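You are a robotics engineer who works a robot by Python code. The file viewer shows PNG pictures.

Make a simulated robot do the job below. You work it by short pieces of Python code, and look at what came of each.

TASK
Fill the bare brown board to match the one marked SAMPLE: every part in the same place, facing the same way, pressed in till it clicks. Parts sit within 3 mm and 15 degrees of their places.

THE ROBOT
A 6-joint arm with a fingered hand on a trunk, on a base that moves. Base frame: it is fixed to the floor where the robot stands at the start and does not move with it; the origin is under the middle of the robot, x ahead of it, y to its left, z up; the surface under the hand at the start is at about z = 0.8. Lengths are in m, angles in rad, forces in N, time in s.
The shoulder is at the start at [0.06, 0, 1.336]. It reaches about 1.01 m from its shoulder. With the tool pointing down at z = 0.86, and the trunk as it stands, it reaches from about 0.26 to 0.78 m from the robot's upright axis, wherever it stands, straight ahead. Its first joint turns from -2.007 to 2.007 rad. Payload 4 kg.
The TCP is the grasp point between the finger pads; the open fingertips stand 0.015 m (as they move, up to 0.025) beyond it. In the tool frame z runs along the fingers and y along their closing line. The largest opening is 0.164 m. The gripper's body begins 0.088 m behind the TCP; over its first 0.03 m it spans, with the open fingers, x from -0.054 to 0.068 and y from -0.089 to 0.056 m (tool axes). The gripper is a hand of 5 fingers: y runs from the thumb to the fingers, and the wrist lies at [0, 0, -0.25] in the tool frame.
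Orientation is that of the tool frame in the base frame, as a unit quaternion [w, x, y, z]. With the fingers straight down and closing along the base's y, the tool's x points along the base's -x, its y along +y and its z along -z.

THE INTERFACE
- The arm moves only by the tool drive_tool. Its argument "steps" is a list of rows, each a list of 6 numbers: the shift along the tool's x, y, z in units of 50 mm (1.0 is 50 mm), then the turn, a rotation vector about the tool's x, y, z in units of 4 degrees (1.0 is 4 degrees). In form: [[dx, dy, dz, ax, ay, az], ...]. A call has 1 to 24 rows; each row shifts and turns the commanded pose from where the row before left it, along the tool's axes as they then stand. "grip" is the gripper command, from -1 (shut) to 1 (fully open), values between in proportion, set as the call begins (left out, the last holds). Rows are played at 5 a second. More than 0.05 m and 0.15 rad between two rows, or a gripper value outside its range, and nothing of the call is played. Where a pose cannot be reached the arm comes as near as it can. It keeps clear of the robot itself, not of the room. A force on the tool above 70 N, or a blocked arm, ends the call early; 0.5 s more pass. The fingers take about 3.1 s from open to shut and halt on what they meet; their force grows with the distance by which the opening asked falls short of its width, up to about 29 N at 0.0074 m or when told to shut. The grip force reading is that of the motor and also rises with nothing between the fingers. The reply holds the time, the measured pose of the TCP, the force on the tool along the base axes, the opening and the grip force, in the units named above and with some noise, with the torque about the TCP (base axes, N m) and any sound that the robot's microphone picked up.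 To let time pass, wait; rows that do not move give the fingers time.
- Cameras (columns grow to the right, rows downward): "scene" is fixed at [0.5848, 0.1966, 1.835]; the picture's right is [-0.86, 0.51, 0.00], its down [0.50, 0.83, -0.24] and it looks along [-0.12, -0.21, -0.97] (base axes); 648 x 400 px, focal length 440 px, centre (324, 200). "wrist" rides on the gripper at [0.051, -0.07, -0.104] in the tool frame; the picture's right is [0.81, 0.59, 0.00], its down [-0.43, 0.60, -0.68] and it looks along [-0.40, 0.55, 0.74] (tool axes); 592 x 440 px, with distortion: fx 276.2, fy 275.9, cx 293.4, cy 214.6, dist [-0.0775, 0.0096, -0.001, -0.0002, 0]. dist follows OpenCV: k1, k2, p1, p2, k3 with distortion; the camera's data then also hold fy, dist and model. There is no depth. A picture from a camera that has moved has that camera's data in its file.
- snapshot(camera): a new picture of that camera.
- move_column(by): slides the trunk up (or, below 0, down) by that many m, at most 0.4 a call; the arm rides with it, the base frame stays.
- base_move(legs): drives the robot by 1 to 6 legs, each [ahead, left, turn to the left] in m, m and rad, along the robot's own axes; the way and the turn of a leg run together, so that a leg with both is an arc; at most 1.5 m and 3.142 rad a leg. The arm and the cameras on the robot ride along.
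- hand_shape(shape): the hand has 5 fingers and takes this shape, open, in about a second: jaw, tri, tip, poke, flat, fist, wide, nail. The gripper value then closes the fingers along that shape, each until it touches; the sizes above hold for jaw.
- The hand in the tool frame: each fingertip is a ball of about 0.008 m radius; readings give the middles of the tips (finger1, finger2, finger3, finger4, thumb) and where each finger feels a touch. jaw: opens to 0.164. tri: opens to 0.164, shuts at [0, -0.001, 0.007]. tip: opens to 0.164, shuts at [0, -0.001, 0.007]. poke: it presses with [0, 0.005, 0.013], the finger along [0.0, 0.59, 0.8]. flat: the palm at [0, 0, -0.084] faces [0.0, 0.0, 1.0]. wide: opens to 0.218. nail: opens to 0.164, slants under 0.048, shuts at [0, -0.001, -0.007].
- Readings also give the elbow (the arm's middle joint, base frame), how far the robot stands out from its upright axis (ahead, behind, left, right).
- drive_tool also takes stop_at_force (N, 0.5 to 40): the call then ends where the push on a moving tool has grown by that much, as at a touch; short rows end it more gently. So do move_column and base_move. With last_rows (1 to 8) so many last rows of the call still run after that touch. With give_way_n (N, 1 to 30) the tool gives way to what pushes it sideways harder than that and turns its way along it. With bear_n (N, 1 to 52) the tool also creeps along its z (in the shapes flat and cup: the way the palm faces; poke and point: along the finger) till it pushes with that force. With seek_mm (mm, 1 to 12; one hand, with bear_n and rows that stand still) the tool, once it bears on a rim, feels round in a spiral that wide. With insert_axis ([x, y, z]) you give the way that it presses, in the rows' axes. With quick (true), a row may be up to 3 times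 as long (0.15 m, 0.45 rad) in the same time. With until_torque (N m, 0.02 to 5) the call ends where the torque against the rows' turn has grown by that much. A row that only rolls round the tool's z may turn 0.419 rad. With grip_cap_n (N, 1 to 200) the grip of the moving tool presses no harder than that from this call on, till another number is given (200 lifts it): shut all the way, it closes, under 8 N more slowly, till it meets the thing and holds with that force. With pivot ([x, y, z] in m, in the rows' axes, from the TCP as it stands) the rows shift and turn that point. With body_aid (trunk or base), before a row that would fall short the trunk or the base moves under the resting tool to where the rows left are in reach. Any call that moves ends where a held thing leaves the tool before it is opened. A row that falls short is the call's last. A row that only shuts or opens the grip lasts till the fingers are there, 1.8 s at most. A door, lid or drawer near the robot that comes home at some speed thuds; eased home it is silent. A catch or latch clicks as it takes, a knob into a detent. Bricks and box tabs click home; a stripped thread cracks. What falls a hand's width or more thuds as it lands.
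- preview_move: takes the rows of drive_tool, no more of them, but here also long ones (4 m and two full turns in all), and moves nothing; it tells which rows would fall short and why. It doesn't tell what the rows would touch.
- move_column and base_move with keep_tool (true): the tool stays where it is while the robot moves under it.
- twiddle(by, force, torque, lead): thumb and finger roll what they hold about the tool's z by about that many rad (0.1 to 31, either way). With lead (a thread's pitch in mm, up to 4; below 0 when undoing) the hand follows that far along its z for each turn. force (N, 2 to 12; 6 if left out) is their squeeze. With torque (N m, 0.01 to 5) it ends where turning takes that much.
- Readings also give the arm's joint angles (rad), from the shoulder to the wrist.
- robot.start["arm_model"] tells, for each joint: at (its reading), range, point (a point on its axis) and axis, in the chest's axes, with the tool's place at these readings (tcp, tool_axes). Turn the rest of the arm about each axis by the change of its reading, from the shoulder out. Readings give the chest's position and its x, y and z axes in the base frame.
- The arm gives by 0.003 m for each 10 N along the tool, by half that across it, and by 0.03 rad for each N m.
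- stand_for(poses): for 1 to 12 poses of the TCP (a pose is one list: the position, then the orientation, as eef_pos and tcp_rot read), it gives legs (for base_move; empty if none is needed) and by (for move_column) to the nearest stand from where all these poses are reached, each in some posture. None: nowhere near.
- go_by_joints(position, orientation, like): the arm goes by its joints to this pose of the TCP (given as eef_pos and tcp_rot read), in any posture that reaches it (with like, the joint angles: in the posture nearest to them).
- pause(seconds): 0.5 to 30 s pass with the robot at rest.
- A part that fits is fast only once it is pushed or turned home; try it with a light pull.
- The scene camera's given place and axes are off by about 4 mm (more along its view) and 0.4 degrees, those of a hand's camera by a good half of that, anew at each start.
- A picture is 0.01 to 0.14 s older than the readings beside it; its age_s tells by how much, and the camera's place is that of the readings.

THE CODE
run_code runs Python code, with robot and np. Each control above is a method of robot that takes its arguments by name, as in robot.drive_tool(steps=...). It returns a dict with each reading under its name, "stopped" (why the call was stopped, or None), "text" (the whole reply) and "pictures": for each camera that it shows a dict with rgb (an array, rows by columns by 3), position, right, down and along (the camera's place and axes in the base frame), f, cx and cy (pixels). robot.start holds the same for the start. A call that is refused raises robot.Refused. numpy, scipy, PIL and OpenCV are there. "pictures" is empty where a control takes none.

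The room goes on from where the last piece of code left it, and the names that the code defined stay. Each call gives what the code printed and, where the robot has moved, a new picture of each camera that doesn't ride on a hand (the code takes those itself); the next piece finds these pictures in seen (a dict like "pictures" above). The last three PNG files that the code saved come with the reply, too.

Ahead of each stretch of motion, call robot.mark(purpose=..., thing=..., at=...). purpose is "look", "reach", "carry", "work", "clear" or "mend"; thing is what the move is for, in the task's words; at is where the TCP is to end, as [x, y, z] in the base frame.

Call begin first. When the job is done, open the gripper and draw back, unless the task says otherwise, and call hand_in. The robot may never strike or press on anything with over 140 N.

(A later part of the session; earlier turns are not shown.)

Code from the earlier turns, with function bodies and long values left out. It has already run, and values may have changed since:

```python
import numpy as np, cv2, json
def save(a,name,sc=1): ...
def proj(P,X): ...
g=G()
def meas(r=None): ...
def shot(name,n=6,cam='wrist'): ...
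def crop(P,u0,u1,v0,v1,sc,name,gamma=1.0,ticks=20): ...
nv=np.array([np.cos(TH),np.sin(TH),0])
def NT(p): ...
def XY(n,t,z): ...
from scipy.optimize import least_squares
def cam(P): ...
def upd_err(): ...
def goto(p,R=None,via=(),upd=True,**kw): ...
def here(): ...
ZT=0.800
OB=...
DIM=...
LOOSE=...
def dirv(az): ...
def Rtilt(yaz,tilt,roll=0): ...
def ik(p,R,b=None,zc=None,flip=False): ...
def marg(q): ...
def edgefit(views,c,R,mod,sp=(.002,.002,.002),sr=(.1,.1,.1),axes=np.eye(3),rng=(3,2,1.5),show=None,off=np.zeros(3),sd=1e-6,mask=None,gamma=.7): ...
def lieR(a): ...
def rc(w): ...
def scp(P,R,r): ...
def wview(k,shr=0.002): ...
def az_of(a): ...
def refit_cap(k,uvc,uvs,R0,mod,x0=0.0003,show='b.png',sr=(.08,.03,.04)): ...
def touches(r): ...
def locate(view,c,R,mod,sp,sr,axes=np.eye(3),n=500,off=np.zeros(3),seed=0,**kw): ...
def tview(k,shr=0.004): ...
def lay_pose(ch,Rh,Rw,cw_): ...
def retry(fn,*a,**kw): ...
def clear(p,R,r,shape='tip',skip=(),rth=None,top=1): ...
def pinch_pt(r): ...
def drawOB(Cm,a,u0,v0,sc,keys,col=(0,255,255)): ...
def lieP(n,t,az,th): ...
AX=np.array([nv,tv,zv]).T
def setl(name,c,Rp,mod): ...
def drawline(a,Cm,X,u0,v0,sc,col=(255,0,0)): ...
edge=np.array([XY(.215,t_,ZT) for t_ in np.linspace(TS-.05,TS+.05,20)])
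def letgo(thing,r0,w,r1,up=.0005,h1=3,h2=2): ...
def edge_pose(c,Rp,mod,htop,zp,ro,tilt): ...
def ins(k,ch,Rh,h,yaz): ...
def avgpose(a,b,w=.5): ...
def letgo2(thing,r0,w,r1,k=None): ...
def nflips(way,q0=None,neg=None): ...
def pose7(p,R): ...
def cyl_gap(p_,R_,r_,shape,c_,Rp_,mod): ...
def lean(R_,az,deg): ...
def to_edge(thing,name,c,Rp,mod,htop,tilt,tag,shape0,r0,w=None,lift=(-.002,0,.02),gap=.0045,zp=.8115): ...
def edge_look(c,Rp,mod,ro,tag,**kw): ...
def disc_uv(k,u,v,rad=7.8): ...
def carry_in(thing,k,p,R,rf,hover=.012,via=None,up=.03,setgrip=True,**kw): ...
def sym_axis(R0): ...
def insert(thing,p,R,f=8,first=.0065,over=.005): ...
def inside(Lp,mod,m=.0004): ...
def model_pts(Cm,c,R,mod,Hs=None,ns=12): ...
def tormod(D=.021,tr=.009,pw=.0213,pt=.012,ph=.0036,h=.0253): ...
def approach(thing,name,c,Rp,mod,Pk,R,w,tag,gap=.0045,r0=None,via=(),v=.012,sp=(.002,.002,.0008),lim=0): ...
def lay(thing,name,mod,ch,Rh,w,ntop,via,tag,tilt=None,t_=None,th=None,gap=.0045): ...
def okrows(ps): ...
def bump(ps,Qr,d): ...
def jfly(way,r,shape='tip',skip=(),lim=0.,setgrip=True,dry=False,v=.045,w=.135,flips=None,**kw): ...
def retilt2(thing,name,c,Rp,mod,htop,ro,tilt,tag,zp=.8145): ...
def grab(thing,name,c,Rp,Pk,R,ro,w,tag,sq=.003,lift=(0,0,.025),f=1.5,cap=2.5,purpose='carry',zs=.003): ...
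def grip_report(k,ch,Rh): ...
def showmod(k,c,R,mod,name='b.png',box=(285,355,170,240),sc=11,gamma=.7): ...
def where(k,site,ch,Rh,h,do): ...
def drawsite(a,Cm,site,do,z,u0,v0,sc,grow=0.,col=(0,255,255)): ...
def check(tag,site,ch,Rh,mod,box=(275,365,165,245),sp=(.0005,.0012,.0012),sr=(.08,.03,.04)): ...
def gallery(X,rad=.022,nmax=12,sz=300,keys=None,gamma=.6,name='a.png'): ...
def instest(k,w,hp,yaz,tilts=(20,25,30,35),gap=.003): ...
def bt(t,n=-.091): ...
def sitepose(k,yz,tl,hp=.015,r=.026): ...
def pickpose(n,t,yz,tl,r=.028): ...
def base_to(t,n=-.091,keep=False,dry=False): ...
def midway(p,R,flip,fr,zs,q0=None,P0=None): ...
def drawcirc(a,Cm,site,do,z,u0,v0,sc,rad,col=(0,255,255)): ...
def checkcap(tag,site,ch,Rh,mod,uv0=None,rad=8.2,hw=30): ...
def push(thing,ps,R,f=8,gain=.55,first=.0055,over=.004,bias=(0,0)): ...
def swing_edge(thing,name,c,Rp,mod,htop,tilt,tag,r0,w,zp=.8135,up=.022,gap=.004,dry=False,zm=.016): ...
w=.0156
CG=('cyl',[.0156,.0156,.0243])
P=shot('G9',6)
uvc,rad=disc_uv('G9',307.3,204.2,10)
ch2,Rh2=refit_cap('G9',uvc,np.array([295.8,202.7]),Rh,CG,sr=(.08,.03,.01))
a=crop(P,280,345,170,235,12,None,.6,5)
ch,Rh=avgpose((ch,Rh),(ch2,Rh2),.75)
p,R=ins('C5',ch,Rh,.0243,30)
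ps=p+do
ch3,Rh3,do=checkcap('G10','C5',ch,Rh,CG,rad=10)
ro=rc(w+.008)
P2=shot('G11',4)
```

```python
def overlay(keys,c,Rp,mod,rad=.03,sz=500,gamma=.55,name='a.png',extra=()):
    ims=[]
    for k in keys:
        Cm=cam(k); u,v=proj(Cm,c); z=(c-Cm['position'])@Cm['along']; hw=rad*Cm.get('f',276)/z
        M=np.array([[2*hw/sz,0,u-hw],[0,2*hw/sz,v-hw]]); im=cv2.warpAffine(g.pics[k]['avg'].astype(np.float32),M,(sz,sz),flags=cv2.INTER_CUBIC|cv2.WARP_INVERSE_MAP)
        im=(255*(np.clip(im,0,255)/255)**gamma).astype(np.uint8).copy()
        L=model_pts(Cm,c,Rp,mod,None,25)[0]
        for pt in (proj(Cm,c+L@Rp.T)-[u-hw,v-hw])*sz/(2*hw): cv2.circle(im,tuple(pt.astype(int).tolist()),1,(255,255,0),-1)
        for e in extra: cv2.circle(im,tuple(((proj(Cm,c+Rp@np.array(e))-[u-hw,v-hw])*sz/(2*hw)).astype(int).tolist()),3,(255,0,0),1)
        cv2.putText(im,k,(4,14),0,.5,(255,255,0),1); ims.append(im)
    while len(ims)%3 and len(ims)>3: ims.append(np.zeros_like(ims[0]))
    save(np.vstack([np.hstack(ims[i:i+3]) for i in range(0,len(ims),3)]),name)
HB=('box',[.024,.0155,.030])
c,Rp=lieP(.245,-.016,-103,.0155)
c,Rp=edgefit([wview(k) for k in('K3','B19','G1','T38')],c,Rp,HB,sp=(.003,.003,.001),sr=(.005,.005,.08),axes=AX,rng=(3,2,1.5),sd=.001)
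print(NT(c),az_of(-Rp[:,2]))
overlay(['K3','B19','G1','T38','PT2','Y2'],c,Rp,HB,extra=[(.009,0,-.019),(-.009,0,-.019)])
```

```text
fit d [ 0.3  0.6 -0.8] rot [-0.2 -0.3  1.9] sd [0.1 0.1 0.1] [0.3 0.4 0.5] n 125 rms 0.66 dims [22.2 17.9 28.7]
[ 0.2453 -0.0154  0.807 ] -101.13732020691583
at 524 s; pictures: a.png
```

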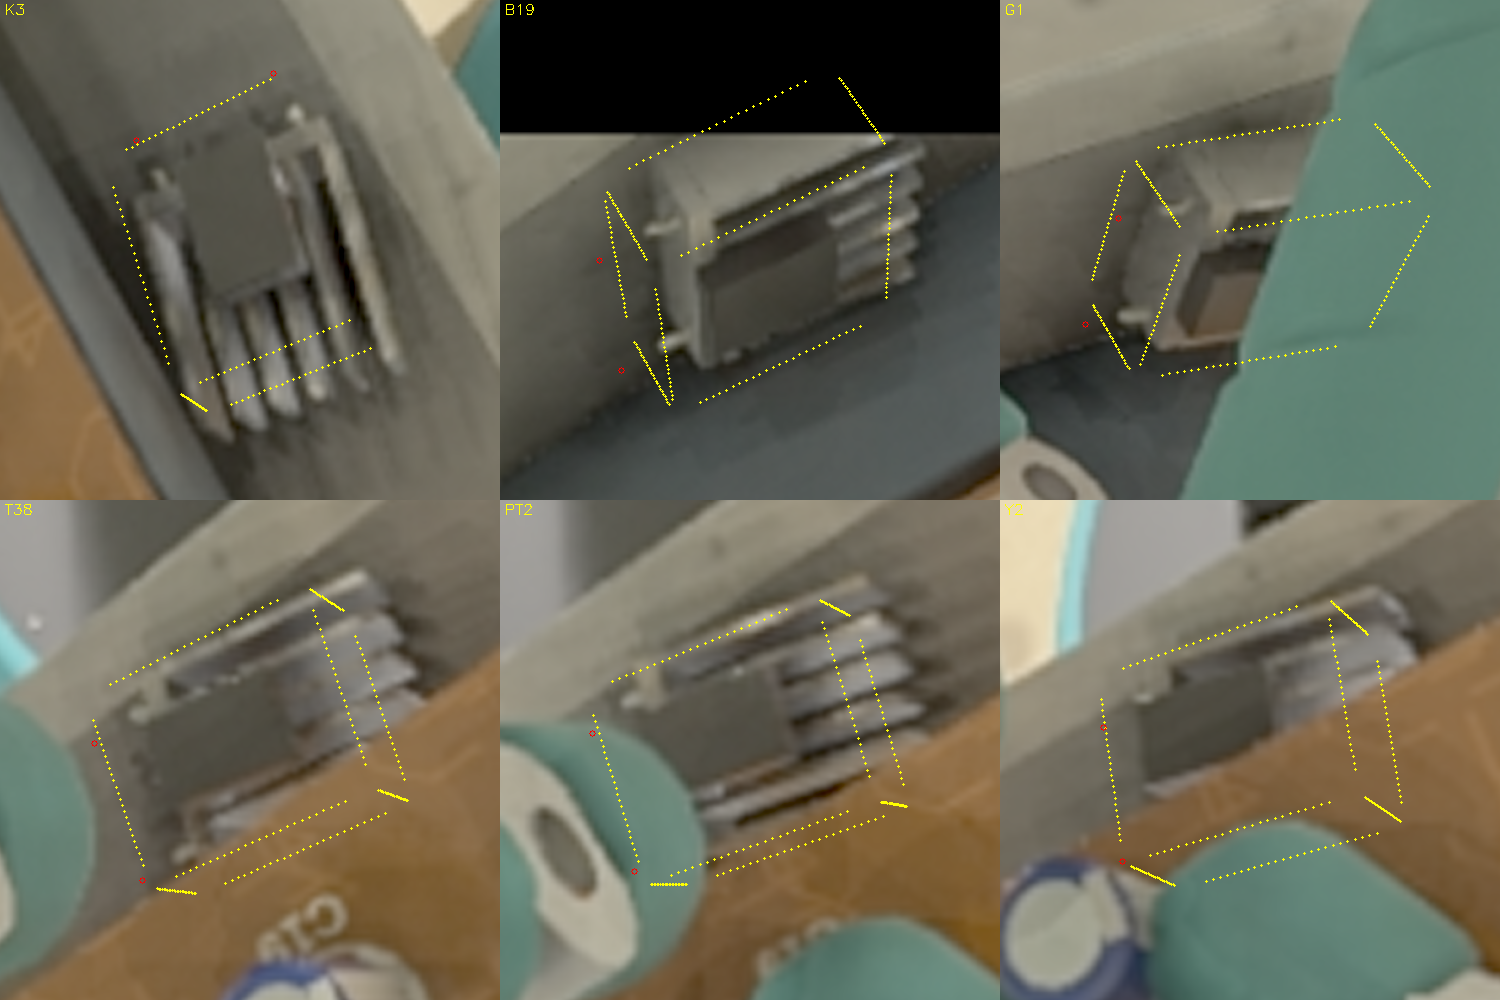

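```python
def tile2uv(k,c,xy,rad=.03,sz=500):
    Cm=cam(k); u,v=proj(Cm,c); z=(c-Cm['position'])@Cm['along']; hw=rad*Cm.get('f',276)/z; return np.array([u-hw,v-hw])+np.array(xy)%sz*2*hw/sz
obs=[('K3','p+',(295,110)),('K3','p-',(157,178)),('K3','b+',(328,118)),('K3','b-',(137,203)),('K3','t+',(402,368)),('K3','t-',(222,440)),
('B19','p+',(648,231)),('B19','p-',(661,348)),('B19','b+',(693,207)),('B19','b-',(702,367)),('B19','l+',(652,163)),('B19','t+',(922,150)),('B19','t-',(915,277)),
('G1','p+',(1162,212)),('G1','p-',(1120,316)),('G1','b+',(1208,205)),('G1','b-',(1155,347)),('G1','l+',(1163,152)),
('T38','p+',(133,716)),('T38','p-',(177,858)),('T38','t+',(360,572))]
ob=[(k,f,tile2uv(k,c,xy)) for k,f,xy in obs]; ks=['K3','B19','G1','T38']; cams={k:cam(k) for k in ks}
def feat(f,W,T,L,px,yp,pl):
    s=1 if f[1]=='+' else -1
    return {'p':(s*px,yp,-L/2-pl),'b':(s*W/2,T,-L/2),'l':(s*W/2,0,-L/2),'t':(s*W/2,T,L/2)}[f[0]]
def res(x):
    n,t,az=x[:3]; R_=lieR(dirv(az)); o=x[9:].reshape(4,3)
    return np.concatenate([(proj(cams[k],XY(n,t,ZT)+o[ks.index(k)]+R_@np.array(feat(f,*x[3:9])))-uv)/.6 for k,f,uv in ob]+[x[9:]/.001])
s=least_squares(res,np.r_[.245,-.012,-101,.022,.013,.03,.009,.008,.003,np.zeros(12)],x_scale=[1e-3,1e-3,1]+[1e-3]*18,loss='soft_l1'); print(s.x[:3],(s.x[3:]*1e3).round(1),s.fun.round(1))
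```

```text
[   0.246    -0.0099 -102.1476] [23.6 10.4 30.3  9.1  7.   3.7 -0.9  0.2  0.8  0.3  0.6 -0.1  0.7 -0.7 -0.3 -0.2 -0.2 -0.1] [  1.7   0.6   0.7  -0.5  -0.8   0.8   0.7   0.5  -0.5  -0.9  -4.4  -0.7   0.2   0.9   0.8  -0.1  -2.1   4.8  -0.2   0.8  -0.1  -0.3   1.6 -13.3  -0.7  -1.7
  -1.1  -1.    0.1   0.6   0.3   0.6  -0.5   0.1   2.5  -0.5  -0.6   0.2   0.1  -0.    0.5  -0.1  -0.9   0.2   0.8   0.3   0.6  -0.1   0.7  -0.7  -0.3  -0.2
  -0.2  -0.1]
at 524 s; pictures: none, as the robot has not moved
```

```python
HM=('multi',[.024,.0165,.030],[(('box',[.0238,.012,.030]),(0,-.00225,0)),(('box',[.0105,.0045,.0155]),(0,.006,-.0068))])
c,Rp=lieP(.246,-.0099,-102,.0165); setl('hsF',c,Rp,HM); LOOSE['hsF']=('Q4',.246,-.0099,-102)
overlay(['K3','B19','G1'],c-[0,0,.001],Rp,HM,extra=[(.009,0,-.0187),(-.009,0,-.0187)])
wl=.030; ro0=ro; ro=rc(wl+.007)
for yz in(-12,-4):
 for of in(.002,.005):
  for tl in(-25,-20,-15,-10):
    R=Rtilt(yz,tl); Pk=np.r_[(c-dirv(-12)*of)[:2],.8086]; print(yz,of,tl,clear(scp(Pk,R,ro),R,ro,skip=('lhsF',),top=3)[:3],clear(scp(Pk,R,rc(wl)-.003),R,rc(wl)-.003,skip=('lhsF','table'),top=1),ik(scp(Pk,R,ro),R).round(2)[3:])
```

```text
-12 0.002 -25 [(0.7, 'holder', 'f2'), (1.6, 'table', 'f2'), (16.4, 'bK18', 'f2')] (-0.8, 'holder', 'f2') [ 2.16 -0.2  -0.98 -0.25]
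-12 0.002 -20 [(-2.0, 'holder', 'f2'), (1.6, 'table', 'f2'), (12.7, 'bK18', 'f2')] (-3.9, 'holder', 'f2') [ 2.17 -0.16 -0.85 -0.23]
-12 0.002 -15 [(-5.2, 'holder', 'f2'), (1.6, 'table', 'f2'), (8.5, 'bK18', 'f2')] (-6.5, 'holder', 'f2') [ 2.17 -0.13 -0.72 -0.22]
-12 0.002 -10 [(-6.4, 'holder', 'f2'), (1.6, 'table', 'f2'), (3.7, 'bK18', 'f2')] (-7.9, 'holder', 'f2') [ 2.15 -0.09 -0.58 -0.21]
-12 0.005 -25 [(1.6, 'table', 'f2'), (3.6, 'holder', 'f2'), (19.3, 'bK18', 'f2')] (2.1, 'holder', 'f2') [ 2.16 -0.2  -0.98 -0.26]
-12 0.005 -20 [(0.9, 'holder', 'f2'), (1.6, 'table', 'f2'), (15.7, 'bK18', 'f2')] (-1.0, 'holder', 'f2') [ 2.17 -0.16 -0.86 -0.24]
-12 0.005 -15 [(-2.2, 'holder', 'f2'), (1.6, 'table', 'f2'), (11.4, 'bK18', 'f2')] (-4.0, 'holder', 'f2') [ 2.17 -0.13 -0.72 -0.23]
-12 0.005 -10 [(-5.3, 'holder', 'f2'), (1.6, 'table', 'f2'), (6.6, 'bK18', 'f2')] (-6.9, 'holder', 'f2') [ 2.16 -0.09 -0.59 -0.22]
-4 0.002 -25 [(1.6, 'table', 'f2'), (4.7, 'holder', 'f2'), (21.0, 'bK18', 'f2')] (3.2, 'holder', 'f2') [ 2.14 -0.32 -0.92 -0.39]
-4 0.002 -20 [(1.6, 'table', 'f2'), (2.5, 'holder', 'f2'), (17.6, 'bK18', 'f2')] (0.1, 'holder', 'f2') [ 2.16 -0.26 -0.81 -0.37]
-4 0.002 -15 [(-0.7, 'holder', 'f2'), (1.6, 'table', 'f2'), (13.5, 'bK18', 'f2')] (-3.0, 'holder', 'f2') [ 2.16 -0.21 -0.69 -0.35]
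-4 0.002 -10 [(-3.8, 'holder', 'f2'), (1.6, 'table', 'f2'), (8.6, 'bK18', 'f2')] (-6.0, 'holder', 'f2') [ 2.15 -0.15 -0.56 -0.35]
-4 0.005 -25 [(1.6, 'table', 'f2'), (7.7, 'holder', 'f2'), (23.9, 'bK18', 'f2')] (6.2, 'holder', 'f2') [ 2.15 -0.32 -0.92 -0.4 ]
-4 0.005 -20 [(1.6, 'table', 'f2'), (5.5, 'holder', 'f2'), (20.5, 'bK18', 'f2')] (3.0, 'holder', 'f2') [ 2.16 -0.26 -0.81 -0.37]
-4 0.005 -15 [(1.6, 'table', 'f2'), (2.3, 'holder', 'f2'), (16.4, 'bK18', 'f2')] (-0.1, 'holder', 'f2') [ 2.16 -0.21 -0.69 -0.36]
-4 0.005 -10 [(-0.8, 'holder', 'f2'), (1.6, 'table', 'f2'), (11.5, 'bK18', 'f2')] (-3.1, 'holder', 'f2') [ 2.15 -0.15 -0.56 -0.35]
at 524 s; pictures: a.png
```

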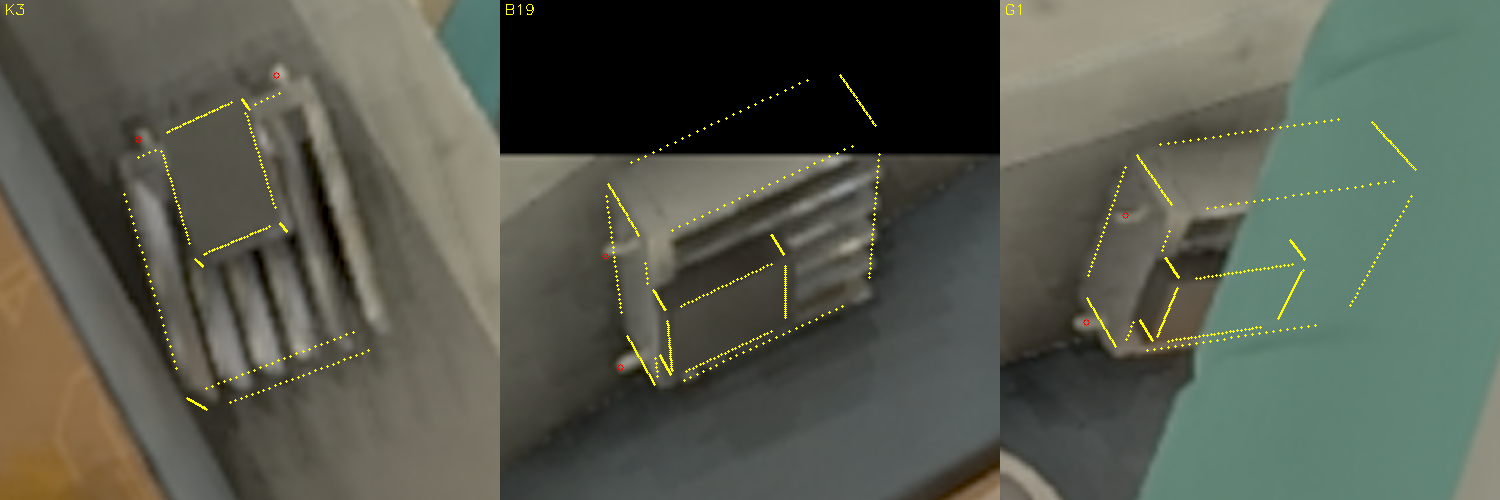

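```python
def transit(p,R,r0,fr=(.5,),zs=(.93,),up=.03,flip=None,neg=None,dry=False,end=None,**kw):
    f2=nflips([(p,R)],neg=neg)[0] if flip is None else flip
    wm,fm=midway(p,R,f2,fr,zs); way=[(here()+[0,0,up],g.R)]; fl=nflips(way)
    way+=wm+[(p,R)]; fl+=fm+[f2]
    if end: way+=end; fl+=[f2]*len(end)
    kw.setdefault('setgrip',False); return jfly(way,r0,flips=fl,w=.147,dry=dry,**kw)
def descend(way,r0,r1,name,v=.01,w=.1,**kw):
    g.r0=r0
    try: return jfly(way,r1,flips=nflips(way),v=v,w=w,skip=('l'+name,),**kw)
    finally: g.r0=None
R=Rtilt(-6,-24); Pk=np.r_[(c-dirv(-12)*.003)[:2],.8086]; p=scp(Pk,R,ro)
robot.mark(purpose='reach',thing='heat sink',at=list(p))
r=transit(p+XY(-.008,0,.065),R,ro0,zs=(.925,),neg=True); print(r['joint angles'])
if not r['stopped']:
    r=descend([(p+XY(-.006,0,.035),R),(p+XY(-.002,0,.015),R)],ro0,ro,'hsF')
    P=shot('H10',6); c,Rp=locate(wview('H10'),c,Rp,HM,(.002,.002,.001),(.005,.005,.03),axes=AX,show='b.png'); print(NT(c),az_of(-Rp[:,2]),NT(pinch_pt(ro)),r['fingertips'][1:3])
    a=crop(P,230,430,130,290,5,None,.7,10); drawOB(cam('H10'),a,230,130,5,['holder']); save(a,'a.png')
```

```text
[ 0.14  0.97  0.    2.14 -0.41  0.03 -0.39]
clearance 2.1 ('bC5', 'f3') 0 / 12
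t 526.9 ntz [ 0.2006 -0.0053  0.8651] err [ 1.3  0.7 -0.1] deg [ 0.2  0.1 -0.3] F [0.3, -0.3, -0.6] w 0.0514 gf 0.0 stop 
[0.387, 1.347, 0.0, 2.347, -0.29, -0.927, -0.372]
clearance 6.3 ('holder', 'f2') 6 / 7
t 528.7 ntz [ 0.206  -0.006   0.8153] err [ 1.  -0.2  0.1] deg [ 0.2  0.1 -0.3] F [-0.5, -0.2, -0.1] w 0.0742 gf 0.0 stop 
coarse [-0.5  0.2 -0.6] [ 0.   0.2 -0.2] 18.6
fit d [-2.9  1.1  1.5] rot [-0.3  1.1 -3.4] sd [0.9 0.5 0.5] [0.4 0.5 0.8] n 108 rms 0.6 dims [24.  16.5 30. ]
[ 0.2427 -0.0086  0.8092] -105.56068994005204 [ 0.242  -0.0097  0.8237] [[0.0262, 0.0377, 0.007], [-0.026, 0.0373, 0.007]]
at 529 s; pictures: scene, b.png, a.png
```

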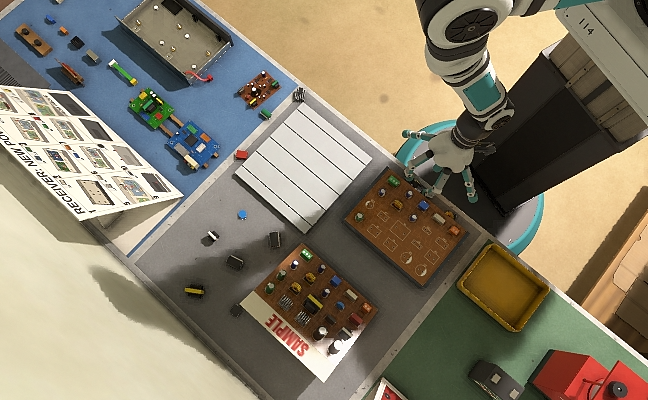

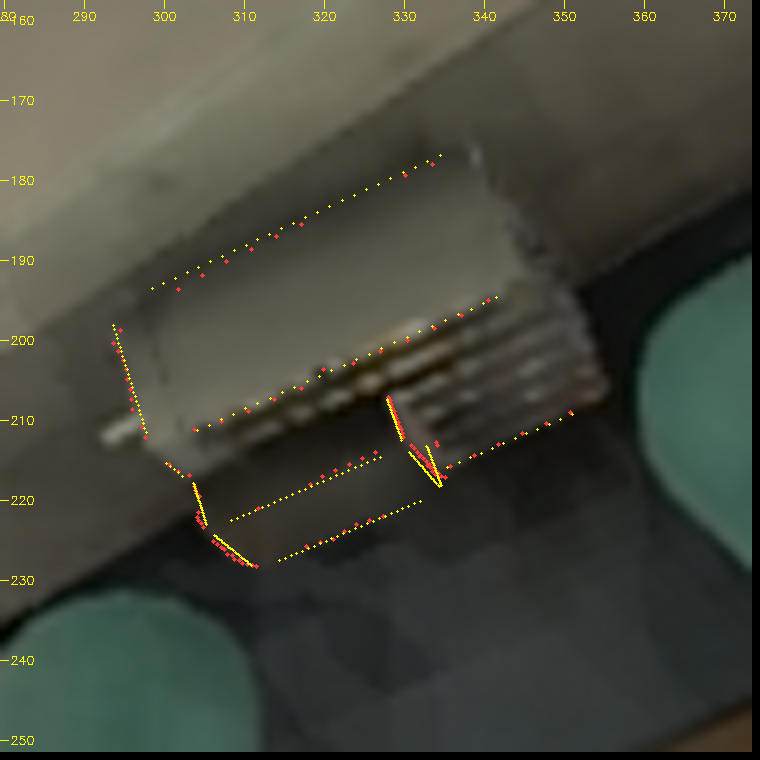

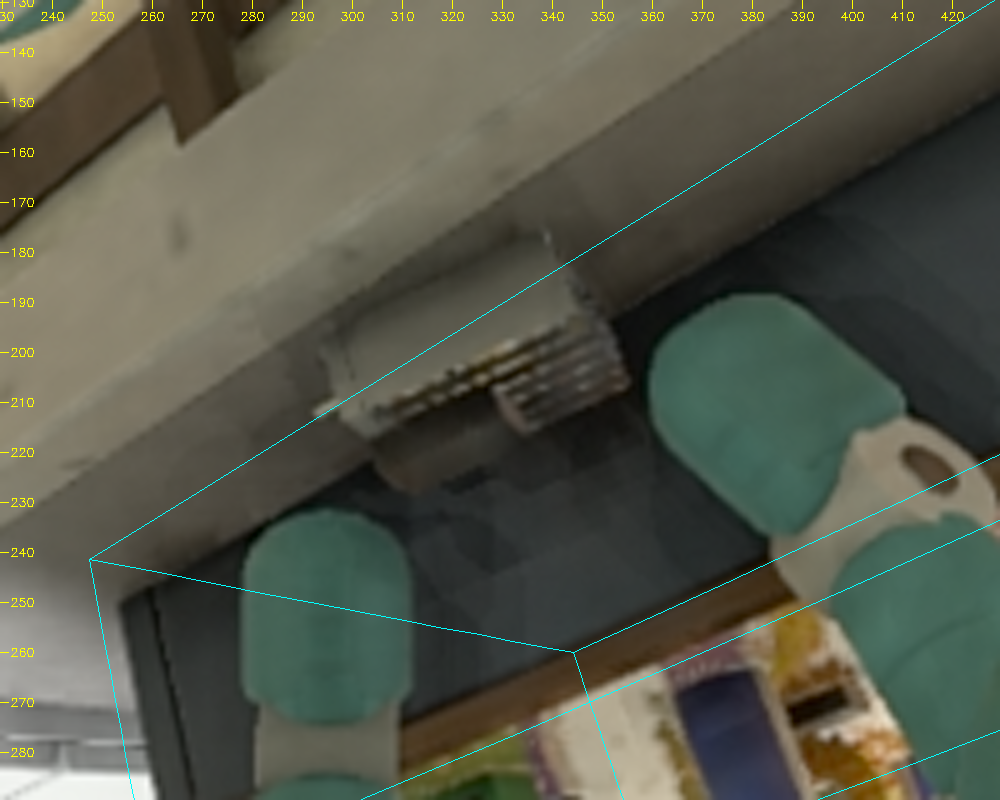

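```python
c=XY(.2452,-.009,.8078); Rp=lieR(dirv(-103.5)); R=Rtilt(-7.5,-24); Pk=np.r_[(c-dirv(-13.5)*.003)[:2],.8086]
ch,Rh=grab('heat sink','hsF',c,Rp,Pk,R,ro,wl+.0006,'H11',sq=.0038,lift=None,cap=4,zs=.003)
grip_report('H11a',ch,Rh)
```

```text
t 530.6 ntz [ 0.2065 -0.0039  0.8043] err [ 0.2 -0.3  1.1] deg [0.1 0.2 0.2] F [-0.5, -1.0, 0.2] w 0.0742 gf 0.1 stop 
t 531.5 ntz [ 0.2092 -0.0034  0.803 ] err [-0.5  0.4 -1.6] deg [0.1 0.2 0.2] F [0.1, -0.3, 0.2] w 0.0663 gf 0.1 stop 
t 532.8 ntz [ 0.2095 -0.0033  0.8014] err [ 0.3  0.2 -1.6] deg [0.1 0.2 0.2] F [0.0, 0.9, -0.2] w 0.0663 gf 0.2 stop stopped in row 3: the force on the tool changed by as much a
pinch pt [ 0.2423 -0.0076  0.8084] want [ 0.2423 -0.0083  0.8086]
t 533.8 ntz [ 0.2137 -0.0024  0.8032] err [ 0.1  1.4 -0.1] deg [0.1 0.2 0.2] F [-1.0, -0.4, 0.2] w 0.0573 gf 0.1 stop 
    mean force: [0.13, -0.46, 0.59]
    touch: [-, [0.0152, 0.0286, 0.0057], [-0.018, 0.0287, 0.0094], -, -]
[[0.022, 0.0289, 0.006], [-0.0235, 0.029, 0.0067]] [0.0001, -0.0363, 0.0061]
balls in part frame (mm) [[5.8, 1.7, 23.9], [0.6, 0.9, -21.3]]
at 534 s; pictures: scene, a.png
```

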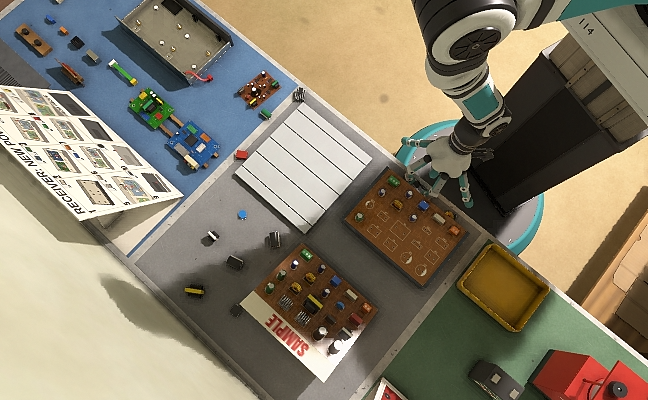

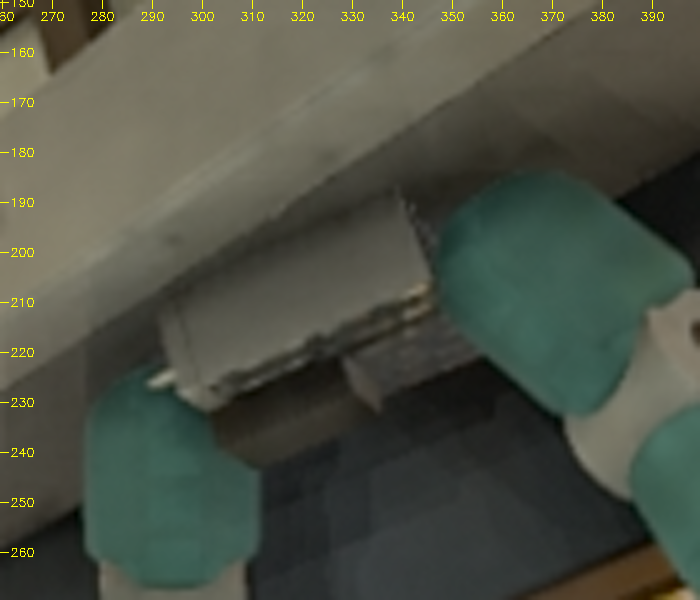

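```python
robot.mark(purpose='carry',thing='heat sink',at=list(XY(.224,-.24,.815)))
r=retry(goto,here()+XY(-.014,-.008,.024),v=.009,via=[(here()+XY(-.004,0,.005),g.R)])
P2=shot('H12',6); save(crop(P2,260,400,150,270,6,None,.6,10),'a.png'); print(r['fingertips'])
ch0=ch.copy(); ch0[0]=0
ch,Rh=locate(tview('H12'),ch0,Rh,HM,(.0007,.0012,.0012),(.06,.03,.05),show='b.png'); grip_report('H12',ch,Rh); print(ch,Rh.round(3))
pl,Rl=lay_pose(ch,Rh,lieR(nv),XY(.225,-.24,ZT+.00825)); print('natural',az_of(Rl[:,1]),np.degrees(np.arcsin(-Rl[2,1])),np.degrees(np.arcsin(Rl[2,0])))
```

```text
t 535.3 ntz [ 0.2    -0.0107  0.8274] err [0.4 1.3 0.1] deg [0.1 0.2 0.2] F [0.7, 0.1, -1.1] w 0.0553 gf 0.0 stop 
    touch: [-, [0.0144, 0.0281, 0.0055], [-0.0151, 0.0291, 0.0068], -, -]
[[0.1109, -0.0359, -0.0092], [0.0219, 0.0293, 0.007], [-0.0223, 0.029, 0.0067], [-0.113, -0.0369, -0.0123], [-0.0003, -0.0362, 0.0074]]
coarse [ 0.5 -1.2  0.9] [ 0.7  0.1 -0.7] 26.0
fit d [ 0.4 -0.7 -0.7] rot [ 0.3  0.  -1.7] sd [0.2 0.4 0.4] [0.4 0.6 0.4] n 136 rms 0.58 dims [24.  16.5 30. ]
balls in part frame (mm) [[2.3, 2.1, 20.8], [-0.3, 1.4, -23.3]]
[0.0009 0.0294 0.0089] [[ 0.067  0.018  0.998]
 [-0.906  0.42   0.053]
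 [-0.418 -0.907  0.045]]
natural 93.36115399103268 -24.81802419677037 1.0507938468421731
at 535 s; pictures: scene, a.png, b.png
```

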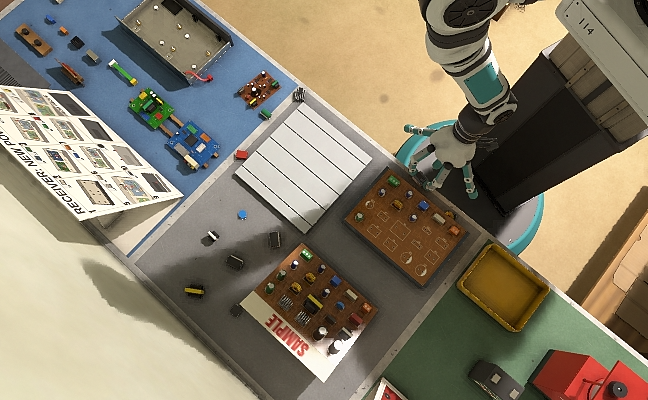

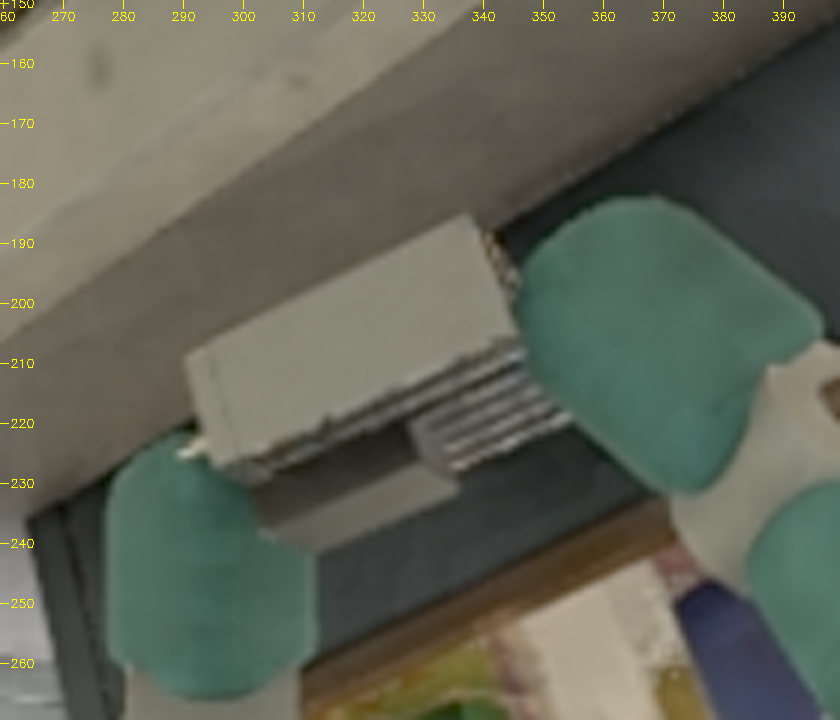

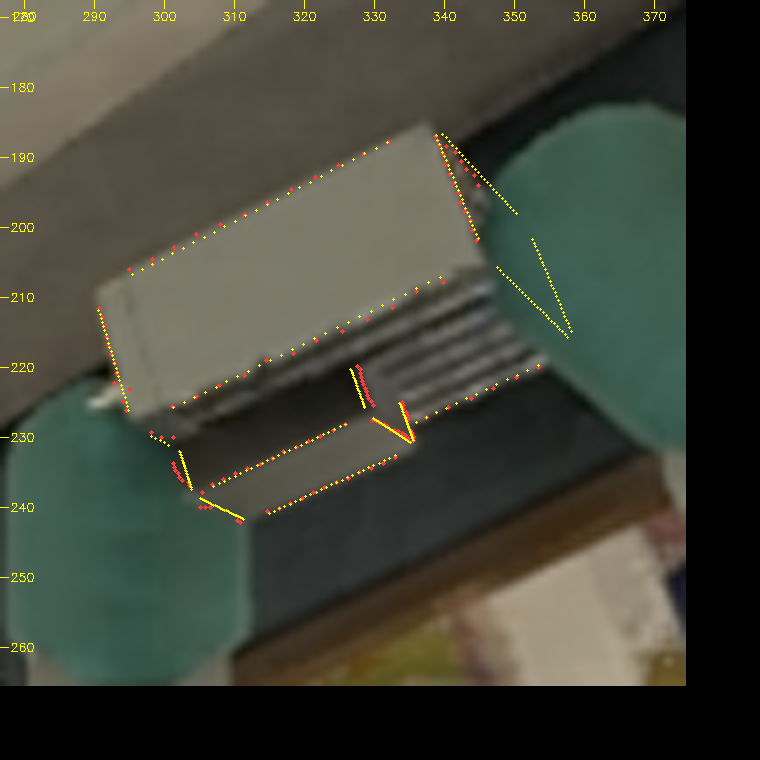

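```python
Rl=Rtilt(93,1); Pl=XY(.2205+.0012,-.24,.8098); pl=scp(Pl,Rl,.0358); print(clear(pl,Rl,g.rl,top=3),clear(scp(Pl,Rl,rc(wl+.006)),Rl,rc(wl+.006),top=2))
f2=False; wm,fm=midway(pl+[0,0,.03],Rl,f2,(.5,),(.86,))
way=wm+[(pl+[0,0,.028],Rl),(pl+[0,0,.010],Rl)]
r=jfly(way,g.rl,setgrip=False,v=.045,w=.145,flips=fm+[f2]*2)
if not r['stopped'] and touches(r):
    r=goto(pl-[0,0,.003],Rl,v=.002,stop_at_force=2.5,upd=False); g.R=Rl
    print('vs plan',(NT(here()-pl)*1e3).round(1))
    P=shot('H13',6); a=crop(P,260,440,150,290,5,None,.7,10); drawline(a,cam('H13'),edge,260,150,5); save(a,'a.png')
```

```text
[(2.8, 'table', 'f3'), (5.6, 'plate', 'f3'), (46.6, 'lhsR', 'th')] [(2.4, 'plate', 'f3'), (2.8, 'table', 'f3')]
[ 0.56  1.18  0.    2.14 -0.17 -0.38 -1.46]
clearance 9.0 ('plate', 'f3') 14 / 15
t 539.0 ntz [ 0.2224 -0.2698  0.8268] err [-0.5 -1.2 -0.5] deg [ 0.2  0.1 -0.1] F [-0.5, -0.4, 0.0] w 0.0555 gf 0.0 stop 
    touch: [-, [0.0156, 0.0295, 0.0062], [-0.0145, 0.0298, 0.0073], -, -]
t 540.8 ntz [ 0.2245 -0.2694  0.8215] err [ 1.9  1.  -5.3] deg [ 0.2 -0.  -0.1] F [-0.7, -1.0, 1.4] w 0.0551 gf 0.1 stop stopped in row 6: the force on the tool changed by as much a
    touch: [-, [0.0148, 0.028, 0.0061], [-0.0154, 0.0286, 0.0065], -, -]
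vs plan [ 1.3 -0.6  4.2]
at 541 s; pictures: scene, a.png
```

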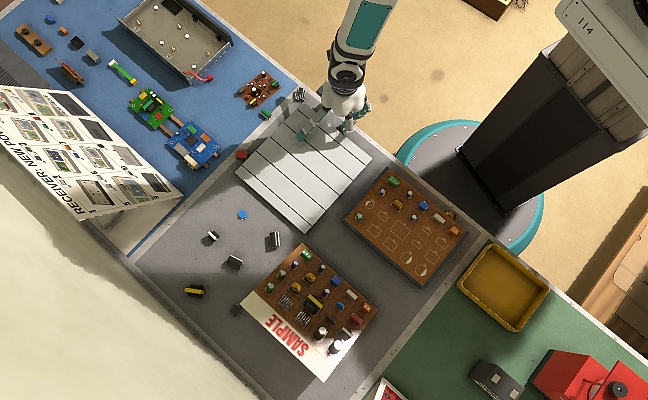

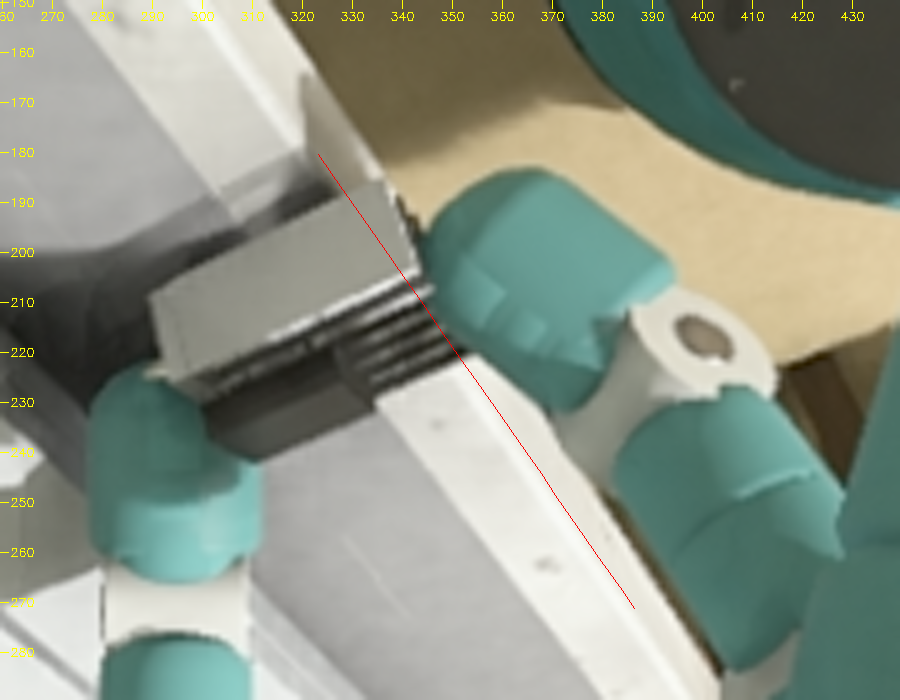

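```python
yv=np.r_[Rl[:2,1]/np.linalg.norm(Rl[:2,1]),0]; p0=here()
r=goto(p0-yv*.0052-[0,0,.0048],Rl,via=[(p0-yv*.0028-[0,0,.0021],Rl)],v=.002,stop_at_force=4,upd=False); g.R=Rl
print('vs plan',(NT(meas()[0]-pl)*1e3).round(1))
if not r['stopped']: upd_err()
ro=rc(wl+.006)
r=letgo('heat sink',g.rl,wl,ro,up=.001); upd_err()
P=shot('H14',6); a=crop(P,260,440,150,290,5,None,.7,10); drawline(a,cam('H14'),edge,260,150,5); save(a,'a.png')
c,Rp=locate(wview('H14'),XY(.2222,-.245,.808),lieR(nv),HM,(.002,.003,.0008),(.005,.005,.05),axes=AX,show='b.png'); print(NT(c),az_of(-Rp[:,2])); setl('hsF',c,Rp,HM)
```

```text
t 542.5 ntz [ 0.2232 -0.2751  0.8167] err [-1.3 -0.9  0. ] deg [ 0.3  0.  -0.3] F [0.2, -1.5, 1.8] w 0.0549 gf 0.0 stop 
    touch: [-, [0.0155, 0.0292, 0.0074], [-0.0142, 0.0304, 0.0068], -, -]
vs plan [-0.  -6.3 -0.6]
t 544.0 ntz [ 0.2226 -0.2789  0.818 ] err [-1.1  0.7  0.2] deg [ 0.2 -0.  -0.1] F [0.6, 0.3, -0.3] w 0.0655 gf 0.0 stop 
    mean force: [0.1, -0.16, -0.33]
t 544.6 ntz [ 0.223  -0.2815  0.8172] err [-0.6  0.2 -0.6] deg [ 0.2 -0.  -0.1] F [-0.5, 0.0, 0.2] w 0.072 gf 0.1 stop 
    mean force: [-0.26, 0.11, 0.58]
x of f2,f3 [ 26.6 -26.4] free
coarse [-1.7  0.1  0.2] [-0.1 -0.   1.5] 22.1
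fit d [-0.  -0.3  0.1] rot [-0.7 -0.4 -1.5] sd [0.2 0.3 0.4] [0.7 0.5 0.5] n 126 rms 0.65 dims [24.  16.5 30. ]
[ 0.2205 -0.2452  0.8083] -0.04974027937322582
at 545 s; pictures: scene, a.png, b.png
```

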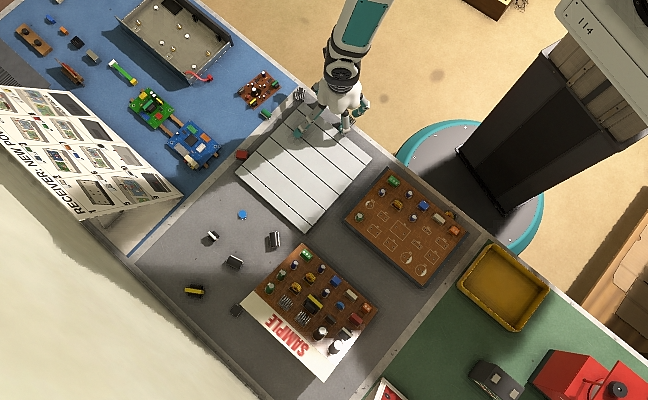

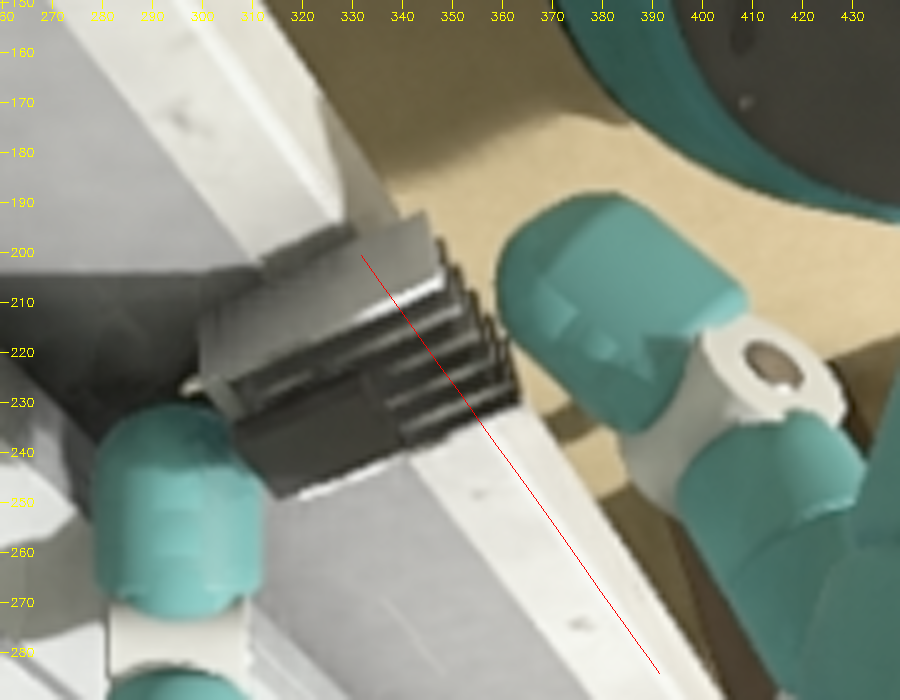

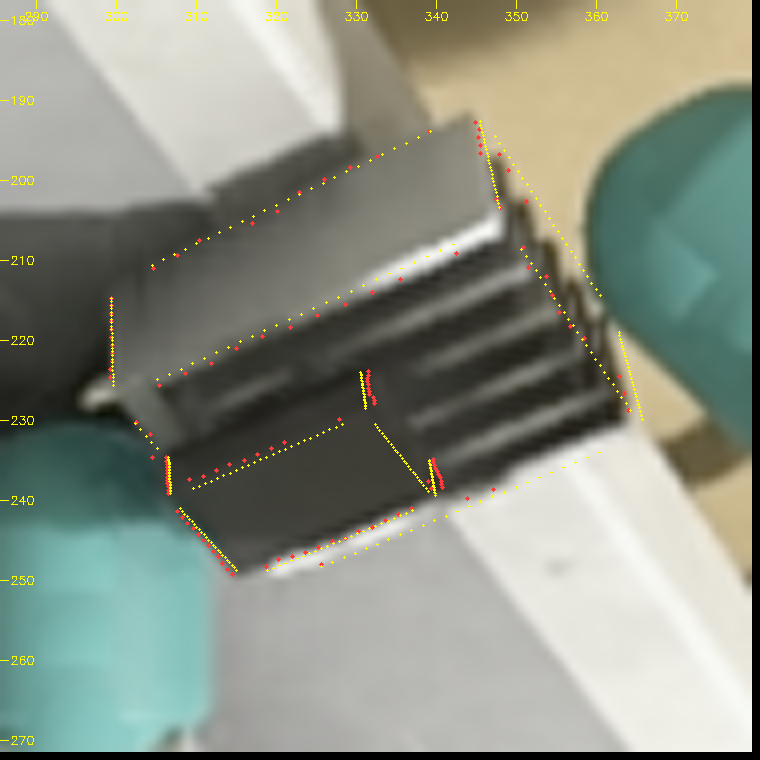

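```python
HM=('multi',[.023,.0165,.0297],[(('box',[.023,.012,.0297]),(0,-.00225,0)),(('box',[.0105,.0045,.0165]),(0,.006,-.0063))]); w=.023; DIM['Q4']=DIM['Q3']=(23,16.5,30)
def predict(site,c,Rp,mod,htop,tilt,w,yaz,dys=(-4,0,4),zp=.8084,gap=.003):
    for dy in dys:
        Pk,R,p=edge_pose(c,Rp,mod,htop,zp,rc(w),tilt); R=Rtilt(az_of(R[:,1])+dy,tilt); p=scp(Pk,R,rc(w)-.002); g.rf=rc(w)-.002
        pi,Ri=ins(site,R.T@(c-p),R.T@Rp,mod[1][2],yaz); r1=rc(w+2*gap)
        print('  dy',dy,[(ik(pi,Ri,flip=f).round(2)[3:].tolist(),round(float(marg(ik(pi,Ri,flip=f))),2)) for f in(False,True)],clear(pi,Ri,g.rf,top=2),clear(pi-Ri[:,1]*.809*(r1-g.rf),Ri,r1,top=2),'edge',clear(p,R,g.rf,skip=[k for k in OB if k[0]=='l' and np.linalg.norm(OB[k][0]-c)<.005],top=2))
predict('Q4',c,Rp,HM,.008,-63,w,180)
```

```text
ins yaz 177.2 tilt 27.3 roll -4.0 pinch h 21.7
  dy -4 [([1.96, -0.52, -0.5, -3.01], -0.01), ([1.96, 2.62, 0.5, 0.13], 0.24)] [(3.2, 'bC5', 'f2'), (13.4, 'holder', 'f2')] [(-0.4, 'bC5', 'f2'), (13.1, 'holder', 'f2')] edge [(-1.6, 'table', 'f2'), (35.1, 'plate', 'f2')]
ins yaz 179.2 tilt 27.4 roll 0.0 pinch h 21.7
  dy 0 [([1.98, -0.34, -0.51, 3.11], -0.11), ([1.98, 2.8, 0.51, -0.03], 0.06)] [(3.8, 'bC5', 'f2'), (14.7, 'holder', 'f2')] [(0.7, 'bC5', 'f2'), (14.7, 'holder', 'f2')] edge [(-1.5, 'table', 'f2'), (36.4, 'plate', 'f2')]
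ins yaz -178.7 tilt 27.3 roll 4.0 pinch h 21.7
  dy 4 [([2.0, -0.17, -0.53, 2.97], 0.03), ([2.0, 2.97, 0.53, -0.17], -0.11)] [(4.9, 'bC5', 'f2'), (13.4, 'holder', 'f3')] [(2.5, 'bC5', 'f2'), (13.1, 'holder', 'f3')] edge [(-1.6, 'table', 'f3'), (35.1, 'plate', 'f3')]
at 545 s; pictures: none, as the robot has not moved
```

```python
Rp_=lieR(dirv(az_of(-Rp[:,2])-2.5))
c2,Rp2,ro=swing_edge('heat sink','hsF',c,Rp_,HM,.008,-63,'H15',ro,w,zp=.8145,up=.024)
```

```text
[ 0.82  1.24  0.    1.9  -0.66 -0.32 -1.46]
clearance 6.7 ('lhsF', 'f2') 0 / 16
t 548.9 ntz [ 0.1808 -0.2429  0.8179] err [ 0.   0.8 -0.2] deg [ 0.3 -0.1 -0. ] F [0.8, -0.7, 0.0] w 0.0725 gf 0.0 stop 
clearance 4.5 ('table', 'f2') 5 / 6
t 550.3 ntz [ 0.1931 -0.2443  0.7898] err [ 0.4 -0.3  0.9] deg [-0.1  0.   0.2] F [0.2, 1.0, 0.9] w 0.0644 gf 0.1 stop 
[1.246, 1.77, 0.0, 1.436, -1.48, -1.103, -0.077]
coarse [ 0.5  0.  -0.4] [-0.  -0.1  0.6] 24.7
fit d [ 0.   0.6 -0.3] rot [ 0.3 -0.3  1.5] sd [0.7 0.2 0.2] [0.4 0.3 0.4] n 75 rms 0.52 dims [23.  16.5 29.7]
[ 0.221  -0.2445  0.8076] -0.4328070420734998 [ 0.214  -0.2452  0.8154] [[0.0224, 0.0328, 0.0059], [-0.0239, 0.0331, 0.0074]]
at 550 s; pictures: scene, b.png, a.png
```

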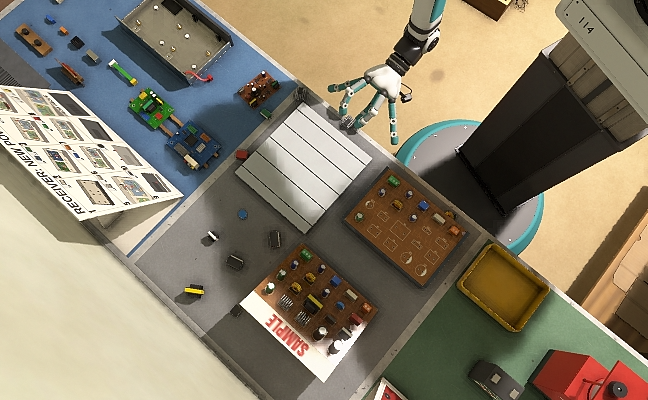

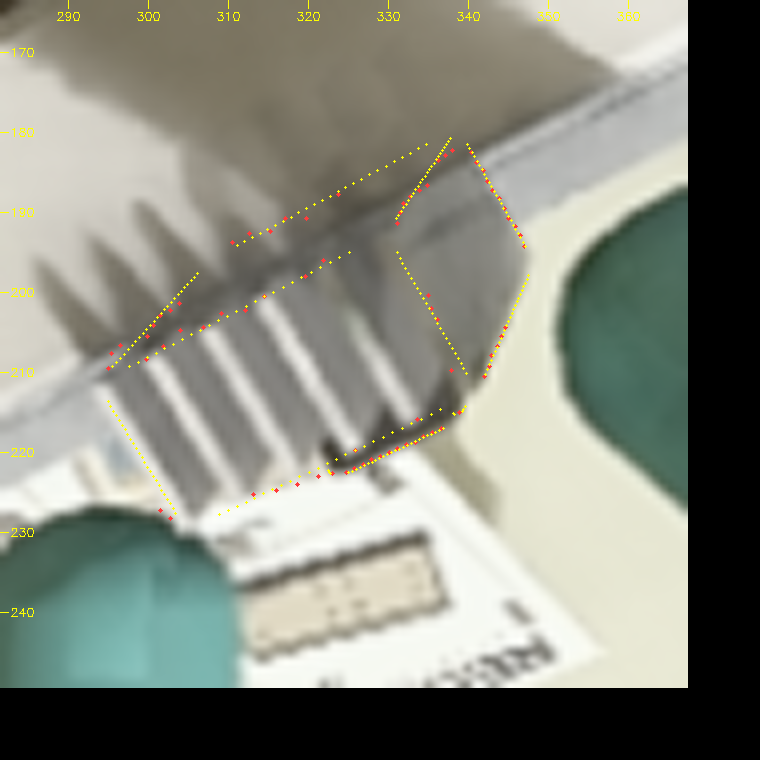

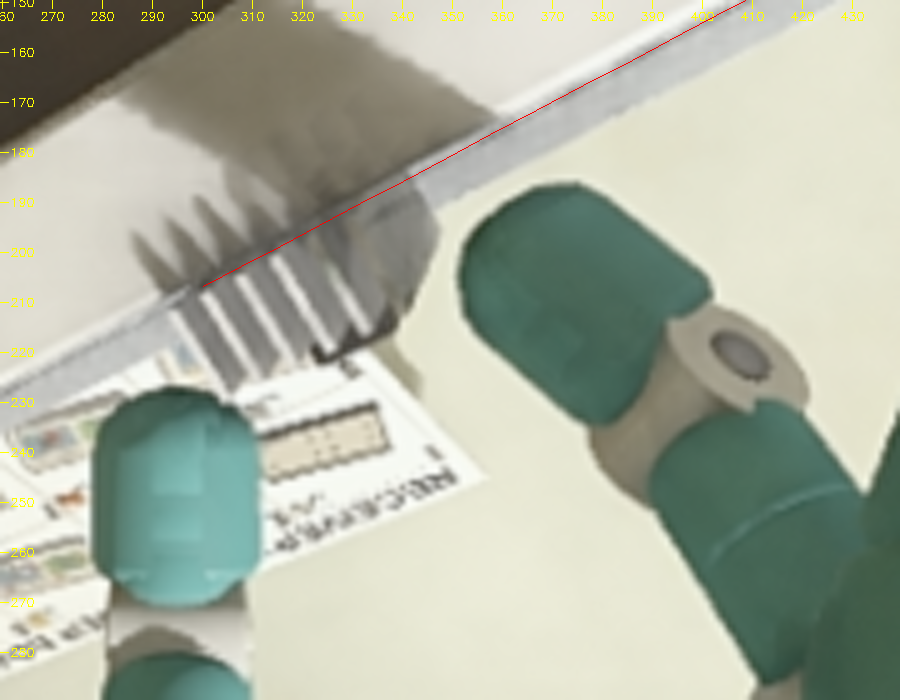

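```python
c=XY(.2208,-.2445,.8078); Rp=lieR(dirv(-.3)); Pk,R,p=edge_pose(c,Rp,HM,.008,.8088,ro,-63); R=Rtilt(-2.8,-63)
ch,Rh=grab('heat sink','hsF',c,Rp,Pk,R,ro,w,'H16',sq=.005,lift=(-.002,0,.024),cap=12); g.rf=g.rl
P=shot('H17',6); ch0=ch.copy(); ch0[0]=0
ch,Rh=locate(tview('H17'),ch0,Rh,HM,(.0006,.0015,.0015),(.07,.03,.03),show='b.png'); grip_report('H17',ch,Rh)
p,R=ins('Q4',ch,Rh,.0297,180); print(ik(p,R,flip=True).round(2),clear(p,R,g.rf,top=3),'chip',NT(R@Rh[:,1]).round(2))
```

```text
t 551.3 ntz [ 0.1931 -0.2442  0.7873] err [ 0.3 -0.7  1.1] deg [-0.1  0.  -0.2] F [-0.1, 0.6, 0.2] w 0.0644 gf 0.1 stop 
t 552.4 ntz [ 0.1946 -0.2429  0.7897] err [-0.7  0.4 -0.5] deg [-0.1  0.  -0.2] F [-0.6, -0.2, 1.2] w 0.0512 gf 0.1 stop 
    touch: [-, [0.0114, 0.025, 0.0051], [-0.0114, 0.0256, 0.0051], -, -]
t 554.1 ntz [ 0.1955 -0.2437  0.7856] err [ 1.2 -0.5 -4.1] deg [-0.1  0.  -0.2] F [-0.8, -0.8, 0.8] w 0.0536 gf 0.0 stop stopped in row 5: the force on the tool changed by as much a
    touch: [-, [0.0198, 0.0237, 0.0094], -, -, -]
pinch pt [ 0.2144 -0.2447  0.8072] want [ 0.214  -0.2445  0.8088]
t 555.3 ntz [ 0.1984 -0.2438  0.7922] err [0.5 0.2 1.8] deg [-0.1 -0.1 -0.1] F [1.6, 1.1, 4.4] w 0.0427 gf 11.2 stop 
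    mean force: [0.89, 0.16, 2.76]
    touch: [-, [0.0146, 0.0198, 0.0094], [-0.0129, 0.0218, 0.0042], -, -]
t 556.7 ntz [ 0.1964 -0.2427  0.8132] err [ 0.2  1.3 -1.2] deg [-0.1  0.2 -0.1] F [-0.2, 0.0, -0.5] w 0.0407 gf 0.1 stop 
    touch: [-, [0.0129, 0.0233, 0.0063], [-0.0119, 0.023, 0.0066], -, -]
[[0.0178, 0.0232, 0.0075], [-0.0183, 0.0232, 0.0072]] [-0.0007, -0.0283, 0.0059]
coarse [0.1 2.5 0.8] [-2.1 -0.3  2.4] 25.3
fit d [0.3 0.1 0.2] rot [-2.   1.3 -0.6] sd [0.4 0.6 0.6] [0.7 1.1 0.7] n 40 rms 0.29 dims [23.  16.5 29.7]
balls in part frame (mm) [[-17.7, -0.3, 6.6], [18.3, 1.3, 8.4]]
ins yaz -179.4 tilt 31.0 roll -2.6 pinch h 22.9
[0.13 1.22 0.   1.99 2.64 0.6  0.03] [(4.4, 'bC5', 'f2'), (15.1, 'holder', 'f2'), (28.5, 'bC15', 'f2')] chip [-1. -0.  0.]
at 557 s; pictures: scene, a.png, b.png
```

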